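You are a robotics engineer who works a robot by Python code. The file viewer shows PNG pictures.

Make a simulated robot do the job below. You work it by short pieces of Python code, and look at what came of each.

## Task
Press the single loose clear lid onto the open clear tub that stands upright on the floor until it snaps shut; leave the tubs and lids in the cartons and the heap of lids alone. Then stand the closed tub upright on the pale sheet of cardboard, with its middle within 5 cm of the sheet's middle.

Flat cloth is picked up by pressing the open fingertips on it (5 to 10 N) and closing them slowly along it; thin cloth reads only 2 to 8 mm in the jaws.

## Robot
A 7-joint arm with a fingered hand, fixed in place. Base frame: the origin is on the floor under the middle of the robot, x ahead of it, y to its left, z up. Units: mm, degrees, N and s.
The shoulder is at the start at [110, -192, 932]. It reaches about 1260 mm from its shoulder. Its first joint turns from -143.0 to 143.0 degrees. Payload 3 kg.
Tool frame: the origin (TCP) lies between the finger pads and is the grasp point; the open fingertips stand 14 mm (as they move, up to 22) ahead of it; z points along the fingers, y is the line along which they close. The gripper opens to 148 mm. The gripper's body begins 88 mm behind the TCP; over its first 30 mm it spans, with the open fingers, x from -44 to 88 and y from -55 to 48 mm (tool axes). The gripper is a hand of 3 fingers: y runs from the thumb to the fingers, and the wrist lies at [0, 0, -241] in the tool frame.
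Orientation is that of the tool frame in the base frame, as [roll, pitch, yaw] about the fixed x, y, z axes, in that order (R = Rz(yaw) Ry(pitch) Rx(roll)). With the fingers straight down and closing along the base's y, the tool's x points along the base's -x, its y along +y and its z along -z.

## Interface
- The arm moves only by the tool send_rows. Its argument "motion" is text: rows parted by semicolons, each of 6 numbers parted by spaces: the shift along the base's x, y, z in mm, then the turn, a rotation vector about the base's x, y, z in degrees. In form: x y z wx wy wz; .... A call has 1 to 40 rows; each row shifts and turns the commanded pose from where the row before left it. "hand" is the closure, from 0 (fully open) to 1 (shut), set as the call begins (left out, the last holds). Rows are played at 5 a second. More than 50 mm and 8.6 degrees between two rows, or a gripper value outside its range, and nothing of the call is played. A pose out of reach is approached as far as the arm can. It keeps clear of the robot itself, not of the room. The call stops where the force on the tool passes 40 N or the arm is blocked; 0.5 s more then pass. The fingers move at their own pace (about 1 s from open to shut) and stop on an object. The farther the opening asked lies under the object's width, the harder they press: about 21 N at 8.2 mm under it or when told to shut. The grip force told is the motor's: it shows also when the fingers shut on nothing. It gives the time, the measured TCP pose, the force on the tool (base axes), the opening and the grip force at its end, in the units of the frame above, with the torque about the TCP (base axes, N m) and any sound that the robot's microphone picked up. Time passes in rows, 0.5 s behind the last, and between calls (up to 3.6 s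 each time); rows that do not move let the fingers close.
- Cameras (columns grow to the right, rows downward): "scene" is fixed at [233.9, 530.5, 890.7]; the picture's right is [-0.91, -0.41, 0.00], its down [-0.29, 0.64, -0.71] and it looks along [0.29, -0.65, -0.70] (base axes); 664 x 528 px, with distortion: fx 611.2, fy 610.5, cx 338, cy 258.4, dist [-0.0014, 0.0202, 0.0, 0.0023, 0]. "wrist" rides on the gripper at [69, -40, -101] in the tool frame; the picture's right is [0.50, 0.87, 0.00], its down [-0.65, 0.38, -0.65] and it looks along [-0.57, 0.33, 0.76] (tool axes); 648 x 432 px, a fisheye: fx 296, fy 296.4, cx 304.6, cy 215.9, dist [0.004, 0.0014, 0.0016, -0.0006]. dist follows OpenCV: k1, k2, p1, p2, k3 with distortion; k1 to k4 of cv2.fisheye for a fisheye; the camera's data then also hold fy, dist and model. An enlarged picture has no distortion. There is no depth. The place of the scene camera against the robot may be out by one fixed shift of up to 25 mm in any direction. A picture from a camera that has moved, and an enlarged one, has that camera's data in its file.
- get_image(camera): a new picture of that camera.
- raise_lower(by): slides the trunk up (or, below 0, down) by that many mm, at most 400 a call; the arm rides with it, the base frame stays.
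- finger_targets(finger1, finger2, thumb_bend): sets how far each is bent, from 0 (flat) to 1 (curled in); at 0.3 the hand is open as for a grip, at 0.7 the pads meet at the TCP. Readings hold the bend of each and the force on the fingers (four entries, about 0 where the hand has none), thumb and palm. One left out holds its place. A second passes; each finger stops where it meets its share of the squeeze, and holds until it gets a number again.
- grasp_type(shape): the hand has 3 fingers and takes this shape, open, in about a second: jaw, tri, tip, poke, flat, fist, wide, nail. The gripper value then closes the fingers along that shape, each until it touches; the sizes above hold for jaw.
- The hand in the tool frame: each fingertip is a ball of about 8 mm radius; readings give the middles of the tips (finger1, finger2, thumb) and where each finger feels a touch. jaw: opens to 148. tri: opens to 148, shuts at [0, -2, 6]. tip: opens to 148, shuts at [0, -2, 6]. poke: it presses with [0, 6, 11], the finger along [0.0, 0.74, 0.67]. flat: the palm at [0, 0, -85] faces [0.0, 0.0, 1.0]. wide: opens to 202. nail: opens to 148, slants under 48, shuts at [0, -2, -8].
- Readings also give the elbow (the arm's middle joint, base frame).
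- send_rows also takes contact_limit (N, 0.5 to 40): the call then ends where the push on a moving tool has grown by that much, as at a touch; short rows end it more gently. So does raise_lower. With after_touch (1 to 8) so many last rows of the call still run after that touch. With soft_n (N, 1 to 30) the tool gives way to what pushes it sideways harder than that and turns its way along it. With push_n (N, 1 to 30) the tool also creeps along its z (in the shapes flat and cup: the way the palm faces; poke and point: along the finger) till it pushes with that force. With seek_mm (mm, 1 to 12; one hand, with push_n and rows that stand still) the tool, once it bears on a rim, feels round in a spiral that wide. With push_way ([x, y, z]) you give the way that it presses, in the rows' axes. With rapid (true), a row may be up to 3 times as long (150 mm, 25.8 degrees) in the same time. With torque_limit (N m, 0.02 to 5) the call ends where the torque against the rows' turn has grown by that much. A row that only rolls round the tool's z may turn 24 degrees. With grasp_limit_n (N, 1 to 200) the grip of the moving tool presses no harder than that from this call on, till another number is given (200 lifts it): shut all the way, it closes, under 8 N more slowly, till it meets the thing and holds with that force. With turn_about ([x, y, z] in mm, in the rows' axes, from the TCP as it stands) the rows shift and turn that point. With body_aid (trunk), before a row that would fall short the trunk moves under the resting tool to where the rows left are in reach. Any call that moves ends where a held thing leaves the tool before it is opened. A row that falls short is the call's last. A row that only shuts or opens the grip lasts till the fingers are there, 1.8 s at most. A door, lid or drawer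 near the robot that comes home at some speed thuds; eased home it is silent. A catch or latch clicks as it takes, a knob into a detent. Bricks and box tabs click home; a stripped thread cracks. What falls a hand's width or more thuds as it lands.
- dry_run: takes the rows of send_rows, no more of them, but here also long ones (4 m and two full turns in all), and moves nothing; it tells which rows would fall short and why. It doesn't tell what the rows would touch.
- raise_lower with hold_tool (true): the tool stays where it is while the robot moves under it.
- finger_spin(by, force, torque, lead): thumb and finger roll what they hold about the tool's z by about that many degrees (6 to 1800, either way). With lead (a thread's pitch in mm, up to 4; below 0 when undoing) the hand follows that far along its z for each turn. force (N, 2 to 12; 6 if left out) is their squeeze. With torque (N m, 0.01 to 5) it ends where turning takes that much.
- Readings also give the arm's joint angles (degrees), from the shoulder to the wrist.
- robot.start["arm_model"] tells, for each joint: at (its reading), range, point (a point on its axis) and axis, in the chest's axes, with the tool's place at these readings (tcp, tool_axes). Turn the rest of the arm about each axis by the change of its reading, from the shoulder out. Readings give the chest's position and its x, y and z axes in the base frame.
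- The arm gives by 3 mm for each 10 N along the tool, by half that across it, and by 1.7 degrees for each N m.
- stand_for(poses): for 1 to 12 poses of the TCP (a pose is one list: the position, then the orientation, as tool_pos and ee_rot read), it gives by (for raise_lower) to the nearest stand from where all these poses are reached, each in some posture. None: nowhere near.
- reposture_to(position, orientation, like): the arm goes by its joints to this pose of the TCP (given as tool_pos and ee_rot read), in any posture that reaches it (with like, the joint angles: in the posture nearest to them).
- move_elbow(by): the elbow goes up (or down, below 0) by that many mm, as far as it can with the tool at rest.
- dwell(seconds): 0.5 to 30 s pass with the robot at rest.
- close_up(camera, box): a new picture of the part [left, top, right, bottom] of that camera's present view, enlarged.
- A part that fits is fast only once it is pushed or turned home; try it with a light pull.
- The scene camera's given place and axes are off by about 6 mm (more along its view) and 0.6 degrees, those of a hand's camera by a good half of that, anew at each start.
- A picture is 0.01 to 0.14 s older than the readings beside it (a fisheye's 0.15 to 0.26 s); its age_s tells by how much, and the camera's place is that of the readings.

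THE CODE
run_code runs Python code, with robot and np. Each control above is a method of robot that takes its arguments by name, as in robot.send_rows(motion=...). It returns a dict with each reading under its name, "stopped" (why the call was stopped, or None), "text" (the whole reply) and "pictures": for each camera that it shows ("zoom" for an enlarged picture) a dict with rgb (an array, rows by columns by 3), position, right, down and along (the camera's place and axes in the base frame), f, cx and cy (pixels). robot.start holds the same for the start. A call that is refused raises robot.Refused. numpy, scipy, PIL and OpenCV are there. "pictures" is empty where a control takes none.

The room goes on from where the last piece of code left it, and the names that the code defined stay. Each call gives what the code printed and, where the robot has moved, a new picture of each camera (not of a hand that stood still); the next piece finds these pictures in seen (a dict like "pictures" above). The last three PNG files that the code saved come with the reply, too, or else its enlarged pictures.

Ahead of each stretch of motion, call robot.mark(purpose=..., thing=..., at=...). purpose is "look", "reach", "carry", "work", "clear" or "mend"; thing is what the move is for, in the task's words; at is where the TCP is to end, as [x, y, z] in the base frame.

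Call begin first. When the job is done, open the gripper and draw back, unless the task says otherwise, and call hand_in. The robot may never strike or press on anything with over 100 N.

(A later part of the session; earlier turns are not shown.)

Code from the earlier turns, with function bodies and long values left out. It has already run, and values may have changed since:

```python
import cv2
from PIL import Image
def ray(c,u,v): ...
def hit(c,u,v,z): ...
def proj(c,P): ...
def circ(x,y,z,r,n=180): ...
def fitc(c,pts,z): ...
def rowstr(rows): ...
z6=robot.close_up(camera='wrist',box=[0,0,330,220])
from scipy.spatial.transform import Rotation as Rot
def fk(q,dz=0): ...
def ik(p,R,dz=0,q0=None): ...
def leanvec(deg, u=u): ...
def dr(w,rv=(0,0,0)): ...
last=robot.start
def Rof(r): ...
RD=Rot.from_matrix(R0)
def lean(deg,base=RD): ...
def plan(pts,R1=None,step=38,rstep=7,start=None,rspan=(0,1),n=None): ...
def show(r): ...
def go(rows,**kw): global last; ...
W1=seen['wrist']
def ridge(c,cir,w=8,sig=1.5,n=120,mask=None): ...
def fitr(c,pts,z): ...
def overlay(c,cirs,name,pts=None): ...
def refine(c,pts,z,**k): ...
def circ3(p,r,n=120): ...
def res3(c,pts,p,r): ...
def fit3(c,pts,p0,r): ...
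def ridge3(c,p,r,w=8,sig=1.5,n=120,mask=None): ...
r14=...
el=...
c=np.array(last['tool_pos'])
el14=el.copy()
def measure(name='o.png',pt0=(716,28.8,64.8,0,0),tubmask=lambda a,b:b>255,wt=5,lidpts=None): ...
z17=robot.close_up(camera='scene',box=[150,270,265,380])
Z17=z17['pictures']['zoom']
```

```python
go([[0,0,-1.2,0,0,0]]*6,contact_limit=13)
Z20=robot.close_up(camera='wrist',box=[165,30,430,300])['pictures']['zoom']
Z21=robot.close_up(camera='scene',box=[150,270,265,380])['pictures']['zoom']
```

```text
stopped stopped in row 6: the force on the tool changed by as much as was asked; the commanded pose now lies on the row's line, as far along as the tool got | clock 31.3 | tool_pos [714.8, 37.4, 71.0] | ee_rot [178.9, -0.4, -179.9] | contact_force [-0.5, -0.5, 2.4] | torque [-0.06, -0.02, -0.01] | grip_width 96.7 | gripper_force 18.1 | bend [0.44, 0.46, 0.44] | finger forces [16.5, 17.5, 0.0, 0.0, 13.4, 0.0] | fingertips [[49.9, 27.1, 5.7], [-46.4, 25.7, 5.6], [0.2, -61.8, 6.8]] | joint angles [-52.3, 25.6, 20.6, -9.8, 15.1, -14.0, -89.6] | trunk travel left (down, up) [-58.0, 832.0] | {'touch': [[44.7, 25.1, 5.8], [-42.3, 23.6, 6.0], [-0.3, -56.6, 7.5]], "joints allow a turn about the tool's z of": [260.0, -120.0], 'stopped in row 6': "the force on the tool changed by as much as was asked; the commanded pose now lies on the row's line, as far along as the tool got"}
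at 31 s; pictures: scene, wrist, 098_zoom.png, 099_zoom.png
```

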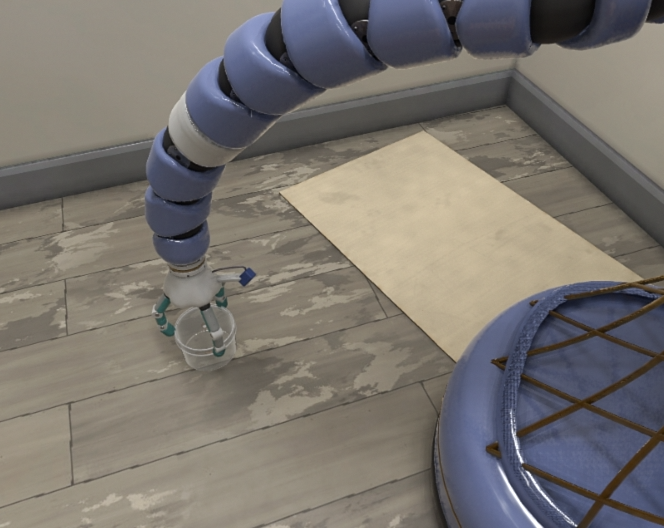

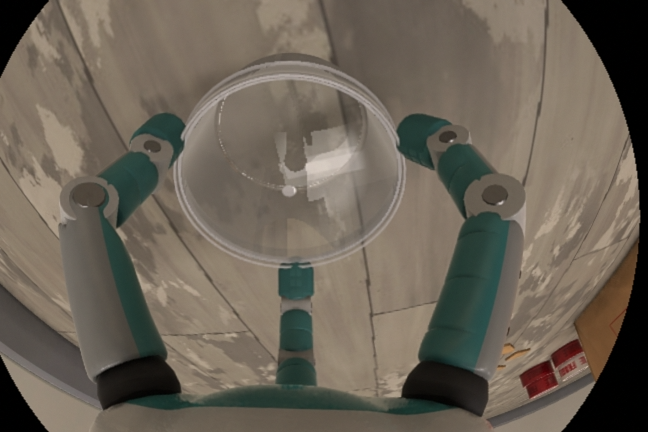

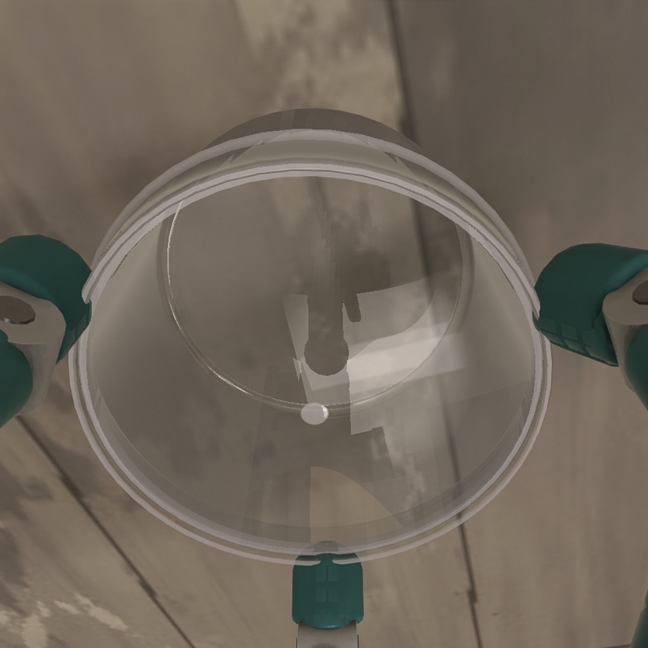

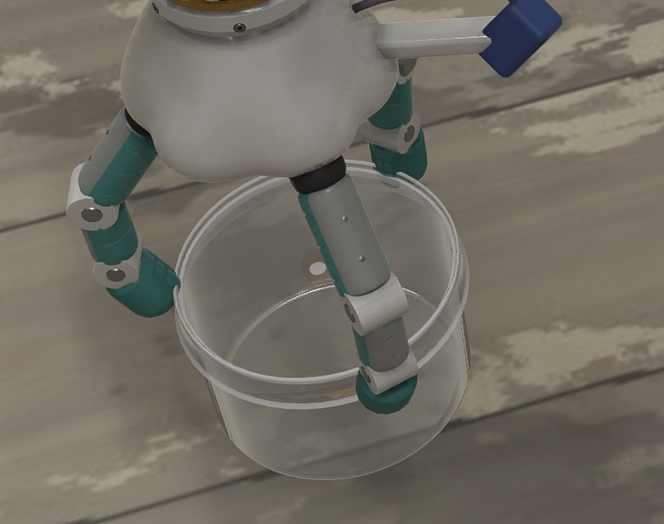

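```python
robot.mark(purpose='work',thing='light pull on the lid to check that it holds the tub',at=[715,37,92])
go([[0,0,3,0,0,0],[0,0,7,0,0,0],[0,0,10,0,0,0]])
Z22=robot.close_up(camera='scene',box=[150,270,265,380])['pictures']['zoom']
Image.fromarray(Z22['rgb']).save('s22.png')
def fproj(c,P):
    q=np.atleast_2d(P)-c['position']; k=q@np.stack([c['right'],c['down'],c['along']],1)
    r=np.hypot(k[:,0],k[:,1]); th=np.arctan2(r,k[:,2]); d=c['dist']; td=th*(1+d[0]*th**2+d[1]*th**4+d[2]*th**6+d[3]*th**8)
    return np.c_[c['cx']+c['f']*td*k[:,0]/r,c['cy']+c['fy']*td*k[:,1]/r]
def camat(p,R):
    c=dict(W1); c['position']=np.array(p)+R.apply([69,-40,-101])
    c['right'],c['down'],c['along']=R.apply([0.5,0.866,0]),R.apply([-0.655,0.379,-0.653]),R.apply([-0.566,0.326,0.757]); return c
A=np.array([816,-422,0.]);B=np.array([591,-802,0.]);e=np.array([-0.865,0.502,0])
for turn in (-110,-125,-140,-155,-180):
    c=camat([420,-440,160],Rot.from_euler('z',turn,degrees=True)*RD)
    print(turn,[fproj(c,B+L*e)[0].round().tolist() for L in (660,760,860,960)])
```

```text
stopped None | clock 32.5 | tool_pos [715.0, 36.4, 89.9] | ee_rot [178.8, -0.4, -179.9] | contact_force [0.2, -0.5, 0.1] | torque [-0.01, 0.0, 0.01] | grip_width 96.8 | gripper_force 18.3 | bend [0.44, 0.46, 0.44] | finger forces [15.8, 17.1, 0.0, 0.1, 12.8, 0.0] | fingertips [[48.7, 27.7, 6.5], [-47.1, 26.1, 5.7], [0.2, -61.8, 6.8]] | joint angles [-53.4, 26.9, 22.2, -10.8, 12.2, -13.6, -90.0] | trunk travel left (down, up) [-58.0, 832.0] | {'touch': [[44.8, 25.2, 6.5], [-41.9, 22.8, 6.1], [-0.6, -57.2, 6.8]], "joints allow a turn about the tool's z of": [260.0, -120.0]}
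-110 [[-0.0, 109.0], [-37.0, 80.0], [-66.0, 56.0], [-87.0, 37.0]]
-125 [[28.0, 173.0], [-12.0, 155.0], [-43.0, 140.0], [-67.0, 128.0]]
-140 [[69.0, 226.0], [28.0, 217.0], [-3.0, 209.0], [-28.0, 203.0]]
-155 [[116.0, 266.0], [78.0, 265.0], [47.0, 264.0], [23.0, 263.0]]
-180 [[206.0, 309.0], [172.0, 318.0], [145.0, 326.0], [124.0, 331.0]]
at 32 s; pictures: scene, wrist, s22.png
```

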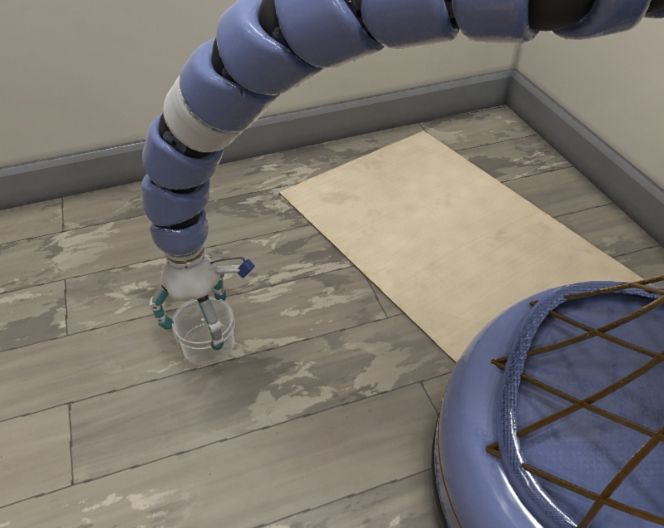

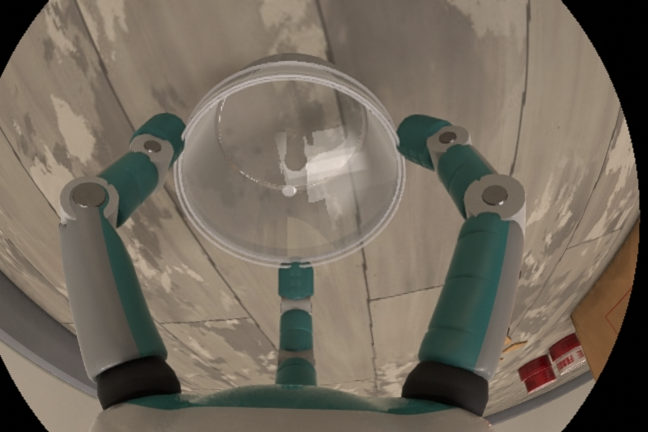

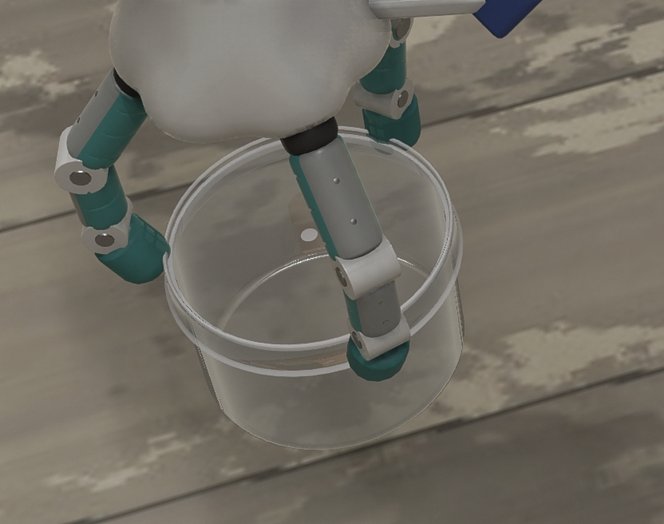

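```python
c=np.array(last['tool_pos'])
Rc=Rot.from_euler('z',-148,degrees=True)*Rof(last)
rows=plan([c+[-20,-40,50],[410,-420,150]],Rc,step=32,rstep=7.6)
print(len(rows),np.abs(rows).max(0))
d=robot.dry_run(motion=rowstr(list(rows)+[[-30,0,-85,0,0,0]]))['text']; print(d)
if 'every row' in d:
    robot.mark(purpose='carry',thing='closed tub, to the middle of the pale sheet',at=[400,-435,73])
    go(rows)
```

```text
22 [16.05 23.46 19.23  0.    0.    7.4 ]
every row is in reach
fingertips at the last pose, as now bent (base frame): [[436.0, -417.0, 60.0], [353.0, -467.0, 60.0], [347.0, -367.0, 57.0]]
stopped None | clock 42.0 | tool_pos [408.5, -419.1, 150.7] | ee_rot [178.9, -0.5, 32.0] | contact_force [-0.2, -0.2, -0.9] | torque [-0.04, 0.0, 0.02] | grip_width 96.5 | gripper_force 18.1 | bend [0.44, 0.46, 0.44] | finger forces [14.7, 15.2, 0.0, 0.0, 12.6, 0.1] | fingertips [[49.0, 26.5, 5.9], [-46.1, 25.2, 6.4], [0.2, -61.8, 6.8]] | joint angles [32.7, -2.1, 30.6, 32.9, 63.0, -34.3, 62.0] | trunk travel left (down, up) [-58.0, 832.0] | {'touch': [[44.8, 24.9, 5.9], [-42.2, 24.3, 5.7], [0.0, -58.0, 6.0]], "joints allow a turn about the tool's z of": [120.0, -230.0]}
at 42 s; pictures: scene, wrist
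```

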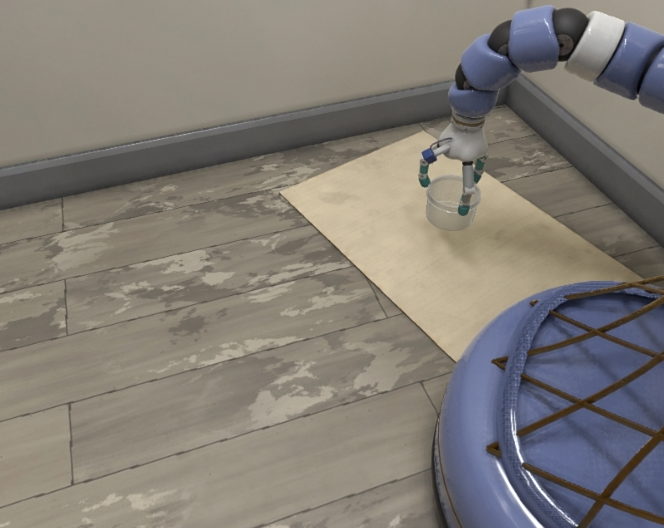

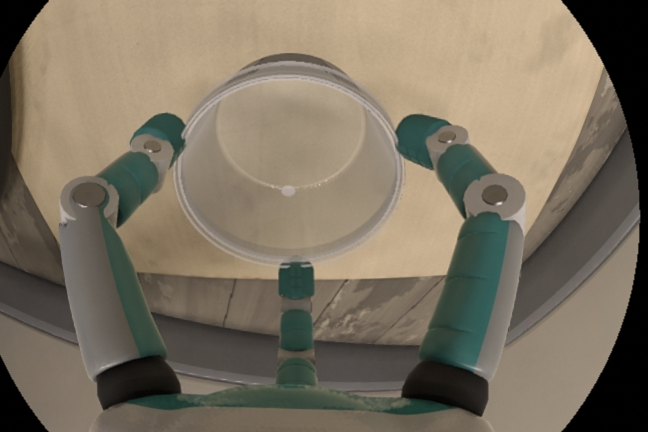

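```python
W2=seen['wrist']; S2=seen['scene']
# top-down floor maps from the wrist pictures and the scene picture
xs=np.arange(-200,950,1.5); ys=np.arange(100,-950,-1.5)
X,Y=np.meshgrid(xs,ys); P=np.c_[X.ravel(),Y.ravel(),np.full(X.size,2.)]
def topdown(c,fish):
    if fish: uv=fproj(c,P)
    else:
        k=(P-c['position'])@np.stack([c['right'],c['down'],c['along']],1)
        K=np.array([[c['f'],0,c['cx']],[0,c['fy'],c['cy']],[0,0,1]])
        uv=cv2.projectPoints(k,np.zeros(3),np.zeros(3),K,c['dist'])[0][:,0]
    im=cv2.remap(c['rgb'],uv[:,0].reshape(X.shape).astype('f4'),uv[:,1].reshape(X.shape).astype('f4'),cv2.INTER_LINEAR)
    for x in range(-200,950,100):
        i=int((x+200)/1.5); cv2.line(im,(i,0),(i,8),(255,255,0),1); cv2.putText(im,str(x),(i+2,20),0,.35,(255,255,0))
    for y in range(100,-950,-100):
        j=int((100-y)/1.5); cv2.line(im,(0,j),(8,j),(255,255,0),1); cv2.putText(im,str(y),(10,j+4),0,.35,(255,255,0))
    return im
Image.fromarray(topdown(W2,1)).save('tw.png'); Image.fromarray(topdown(robot.start['pictures']['scene'],0)).save('ts.png')
Z23=robot.close_up(camera='wrist',box=[0,80,150,300])['pictures']['zoom']; Image.fromarray(Z23['rgb']).save('z23.png')
```

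```text
at 42 s; pictures: tw.png, ts.png, z23.png
```

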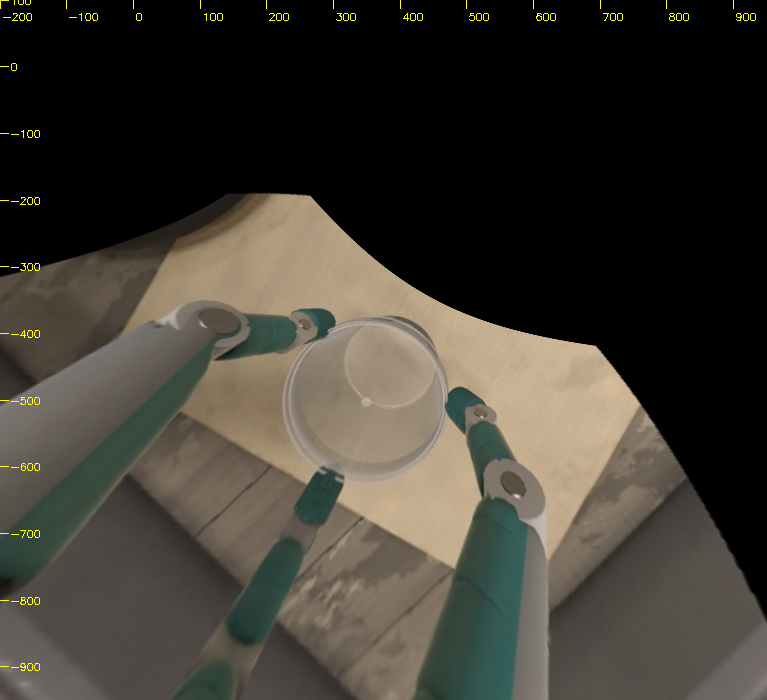

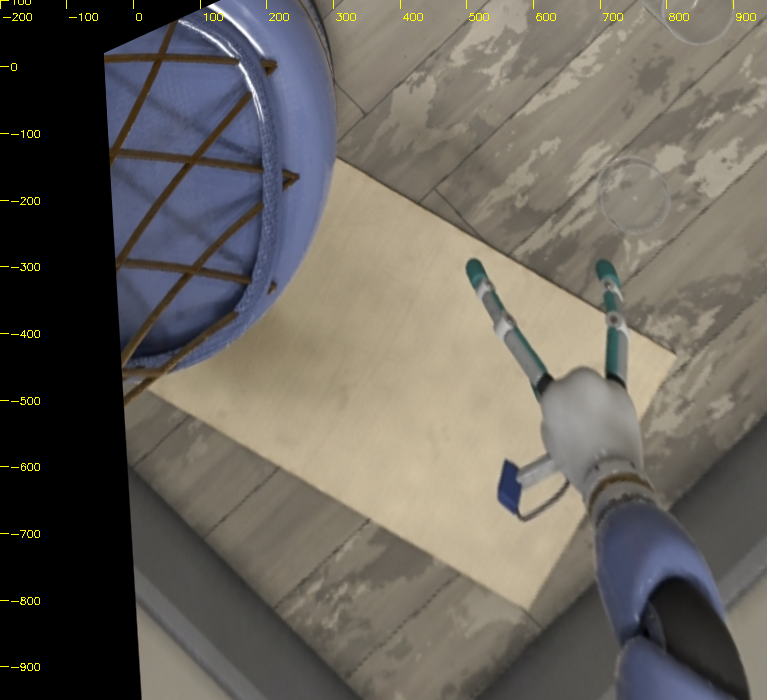

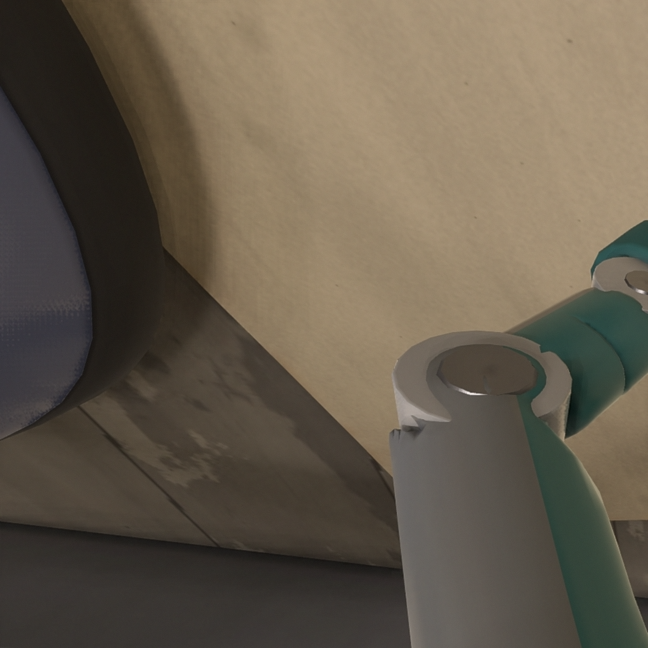

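```python
m2w=lambda i,j:np.array([-200+1.5*i,100-1.5*j])
e2=np.array([-0.865,0.502]); e2/=np.linalg.norm(e2); n2=np.array([e2[1],-e2[0]])
hid=[hit(Z23,*p,2)[:2] for p in [(165,247),(280,360),(390,473)]]
sh2=[m2w(640,407),m2w(551,558)]; far=[m2w(180,412),m2w(452,568)]
Z6=z6['pictures']['zoom']
near=[hit(Z6,*p,2)[:2] for p in [(647,249),(480,400),(299,556)]]
print('hidden',np.array(hid)@e2,'other short',np.array(sh2)@e2,'corner',near[2]@e2,near[2])
print('far',np.array(far)@n2,'near',np.array(near)@n2)
a=(np.mean(np.array(hid)@e2)+np.mean(np.array(sh2)@e2))/2; b=(np.mean(np.array(far)@n2)+np.mean(np.array(near)@n2))/2
M=a*e2+b*n2; print('middle',M)
offT=Rof(last).apply(Rof(r14).inv().apply([-0.5,-7.5,0])); print(offT)
```

```text
hidden [-186.19 -187.37 -185.6 ] other short [-913.57 -911.79] corner -916.2804432624887 [ 813.42 -423.86]
far [-412.88 -410.48] near [41.89 43.81 41.69]
middle [ 382.63 -435.5 ]
[-3.56  6.62 -0.11]
at 42 s; pictures: none, as the robot has not moved
```

```python
tgt=M-offT[:2]
robot.mark(purpose='carry',thing='closed tub, to the middle of the pale sheet',at=[round(tgt[0]),round(tgt[1]),73])
rows=plan([[*tgt,105],[*tgt,82]],None,step=22)
go(rows)
if last['stopped'] is None:
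    go([[0,0,-2,0,0,0]]*8,contact_limit=3)
    Z24=robot.close_up(camera='scene',box=[405,160,515,265])['pictures']['zoom']
```

```text
stopped None | clock 43.7 | tool_pos [387.6, -443.2, 82.4] | ee_rot [178.9, -0.5, 32.1] | contact_force [0.1, 0.9, -0.9] | torque [0.01, -0.01, -0.01] | grip_width 96.4 | gripper_force 18.1 | bend [0.44, 0.46, 0.44] | finger forces [14.6, 14.7, 0.1, 0.0, 12.4, 0.1] | fingertips [[49.0, 26.5, 5.9], [-46.1, 25.2, 6.4], [0.2, -61.2, 6.5]] | joint angles [27.9, -3.6, 29.2, 29.9, 56.6, -31.4, 55.0] | trunk travel left (down, up) [-50.0, 840.0] | {'touch': [[45.0, 24.9, 6.6], [-41.6, 22.4, 6.3], [0.4, -58.5, 5.4]], "joints allow a turn about the tool's z of": [70.0, -230.0]}
stopped stopped in row 6: the force on the tool changed by as much as was asked; the commanded pose now lies on the row's line, as far along as the tool got | clock 45.5 | tool_pos [386.8, -443.3, 75.9] | ee_rot [178.9, -0.4, 32.1] | contact_force [0.0, 0.5, 1.5] | torque [0.0, 0.07, -0.03] | grip_width 96.4 | gripper_force 17.9 | bend [0.44, 0.46, 0.44] | finger forces [15.2, 15.6, 0.0, 0.0, 13.1, 0.0] | fingertips [[49.0, 26.5, 5.9], [-46.1, 25.2, 6.4], [0.2, -61.2, 6.5]] | joint angles [26.5, -3.8, 28.9, 29.4, 55.8, -31.1, 54.5] | trunk travel left (down, up) [-50.0, 840.0] | {'touch': [[44.4, 24.5, 5.7], [-42.5, 23.5, 5.6], [0.3, -58.2, 5.7]], "joints allow a turn about the tool's z of": [70.0, -230.0], 'stopped in row 6': "the force on the tool changed by as much as was asked; the commanded pose now lies on the row's line, as far along as the tool got"}
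at 45 s; pictures: scene, wrist, 110_zoom.png
```

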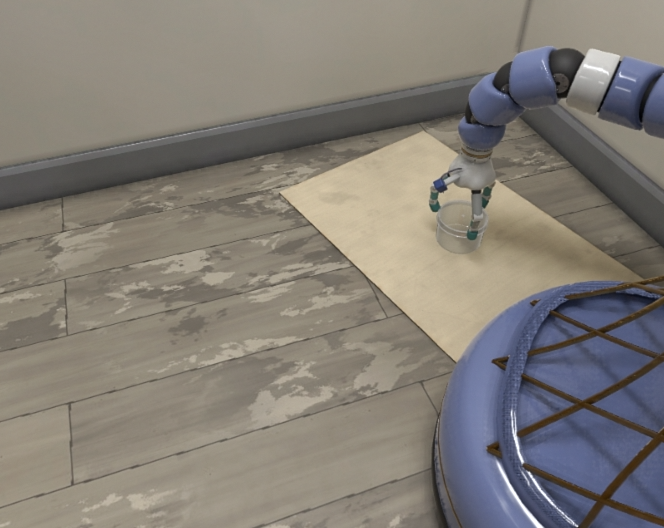

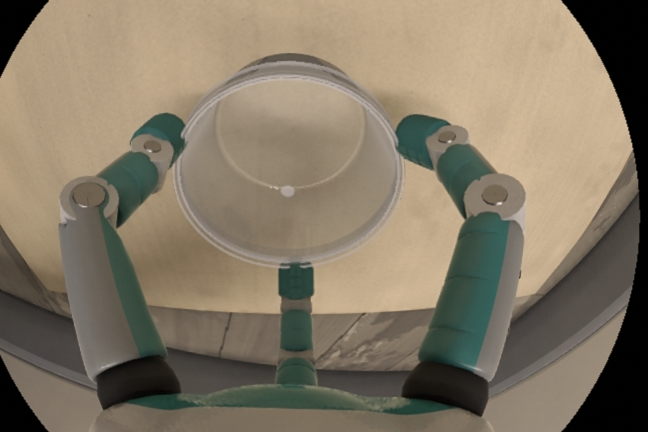

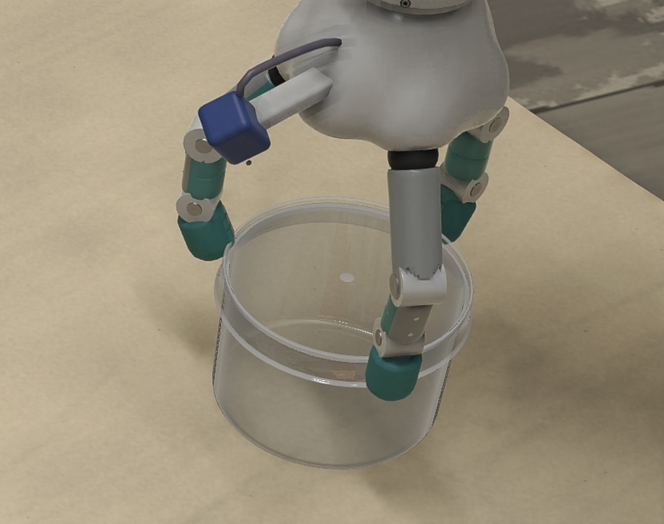

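```python
c=np.array(last['tool_pos'])
up=c+[0,0,115]
rows=plan([up],None,step=30)
d=robot.dry_run(motion=rowstr(rows))['text']; print(d)
robot.mark(purpose='clear',thing='closed tub',at=list(up.round()))
go([[0]*6]*2,hand=0)
if last['grip_width']>130 and 'every row' in d:
    go(rows)
Z25=robot.close_up(camera='scene',box=[410,175,510,265])['pictures']['zoom']
Z26=robot.close_up(camera='wrist',box=[225,10,385,170])['pictures']['zoom']
```

```text
every row is in reach
fingertips at the last pose, as now bent (base frame): [[443.0, -440.0, 184.0], [362.0, -489.0, 184.0], [355.0, -391.0, 181.0]]
stopped None | clock 47.0 | tool_pos [387.2, -443.2, 74.0] | ee_rot [178.9, -0.4, 32.1] | contact_force [0.5, 0.5, 0.3] | torque [-0.02, 0.03, -0.01] | grip_width 147.1 | gripper_force 0.0 | bend [0.3, 0.3, 0.31] | finger forces [0.1, 0.0, 0.1, 0.0, 0.1, 0.1] | fingertips [[71.6, 41.5, 5.9], [-70.7, 41.4, 5.1], [0.1, -81.9, 5.4]] | joint angles [26.9, -3.8, 29.0, 29.6, 55.8, -31.0, 54.6] | trunk travel left (down, up) [-50.0, 840.0] | {'mean force': [0.11, -0.1, 0.69], "joints allow a turn about the tool's z of": [70.0, -230.0]}
stopped None | clock 48.7 | tool_pos [385.0, -443.4, 189.3] | ee_rot [178.8, -0.4, 32.1] | contact_force [-0.6, -0.8, -0.6] | torque [0.02, 0.02, -0.01] | grip_width 147.1 | gripper_force 0.1 | bend [0.3, 0.3, 0.31] | finger forces [0.1, 0.0, 0.0, 0.1, 0.0, 0.0] | fingertips [[71.6, 41.5, 5.9], [-70.7, 41.4, 5.1], [0.1, -81.9, 5.4]] | joint angles [45.0, -0.6, 31.2, 35.3, 69.6, -36.3, 59.8] | trunk travel left (down, up) [-50.0, 840.0] | {"joints allow a turn about the tool's z of": [110.0, -230.0]}
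at 49 s; pictures: scene, wrist, 115_zoom.png, 116_zoom.png
```

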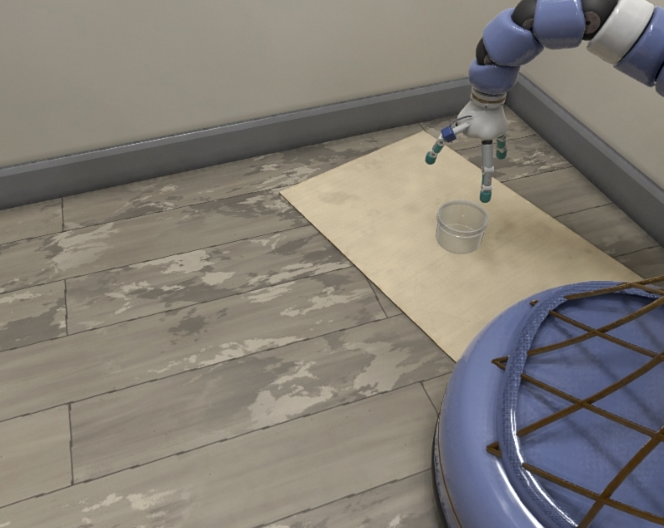

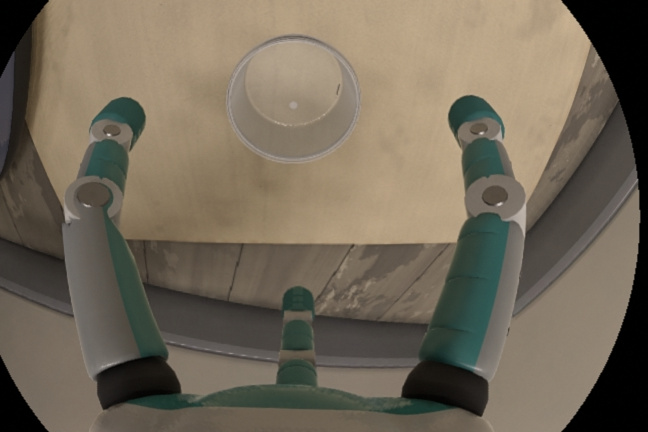

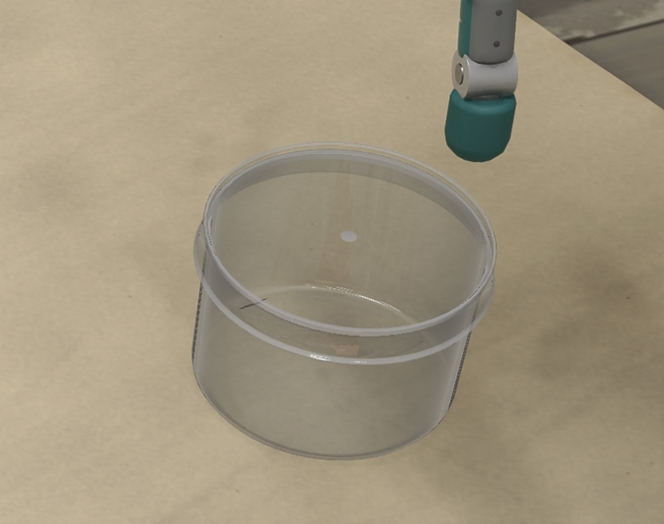

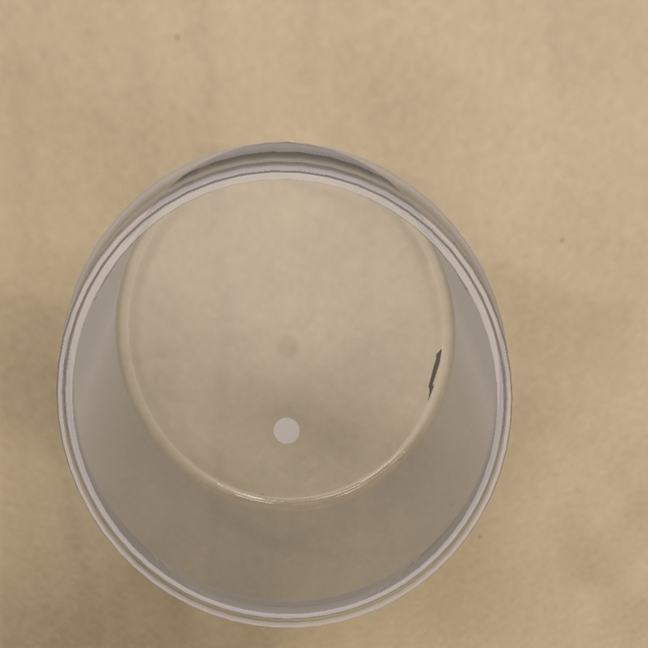

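```python
p=hit(Z26,286.5,430.5,72)[:2]; ps=hit(Z25,348.5,236,72)[:2]+[1,12]
print(p,np.linalg.norm(p-M),ps,np.linalg.norm(ps-M))
Image.fromarray(topdown(seen['wrist'],1)).save('tw2.png')
```

```text
[ 380.6  -436.78] 2.3970757657237125 [ 388.98 -429.29] 8.877830499648264
at 49 s; pictures: tw2.png
```

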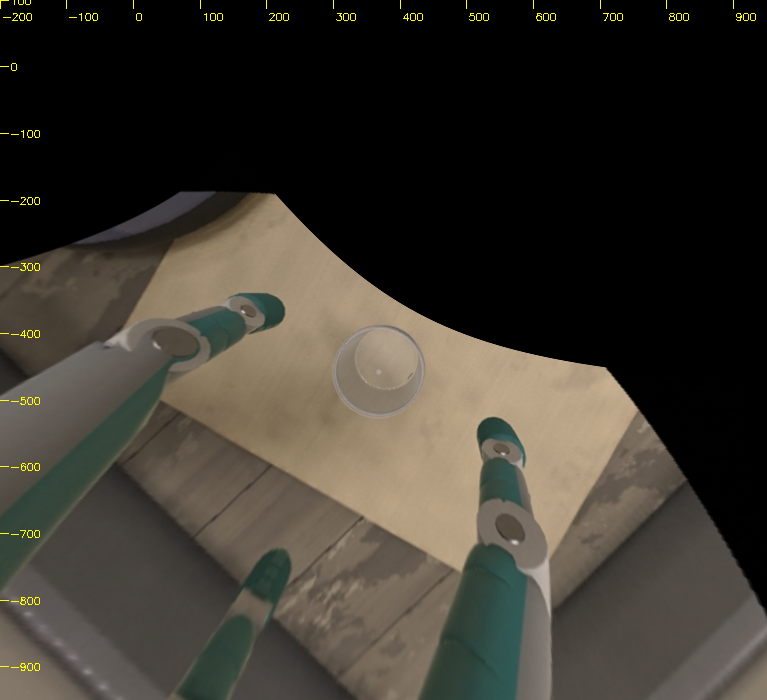

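Request:
hand_in()

```text
Handed in.
```

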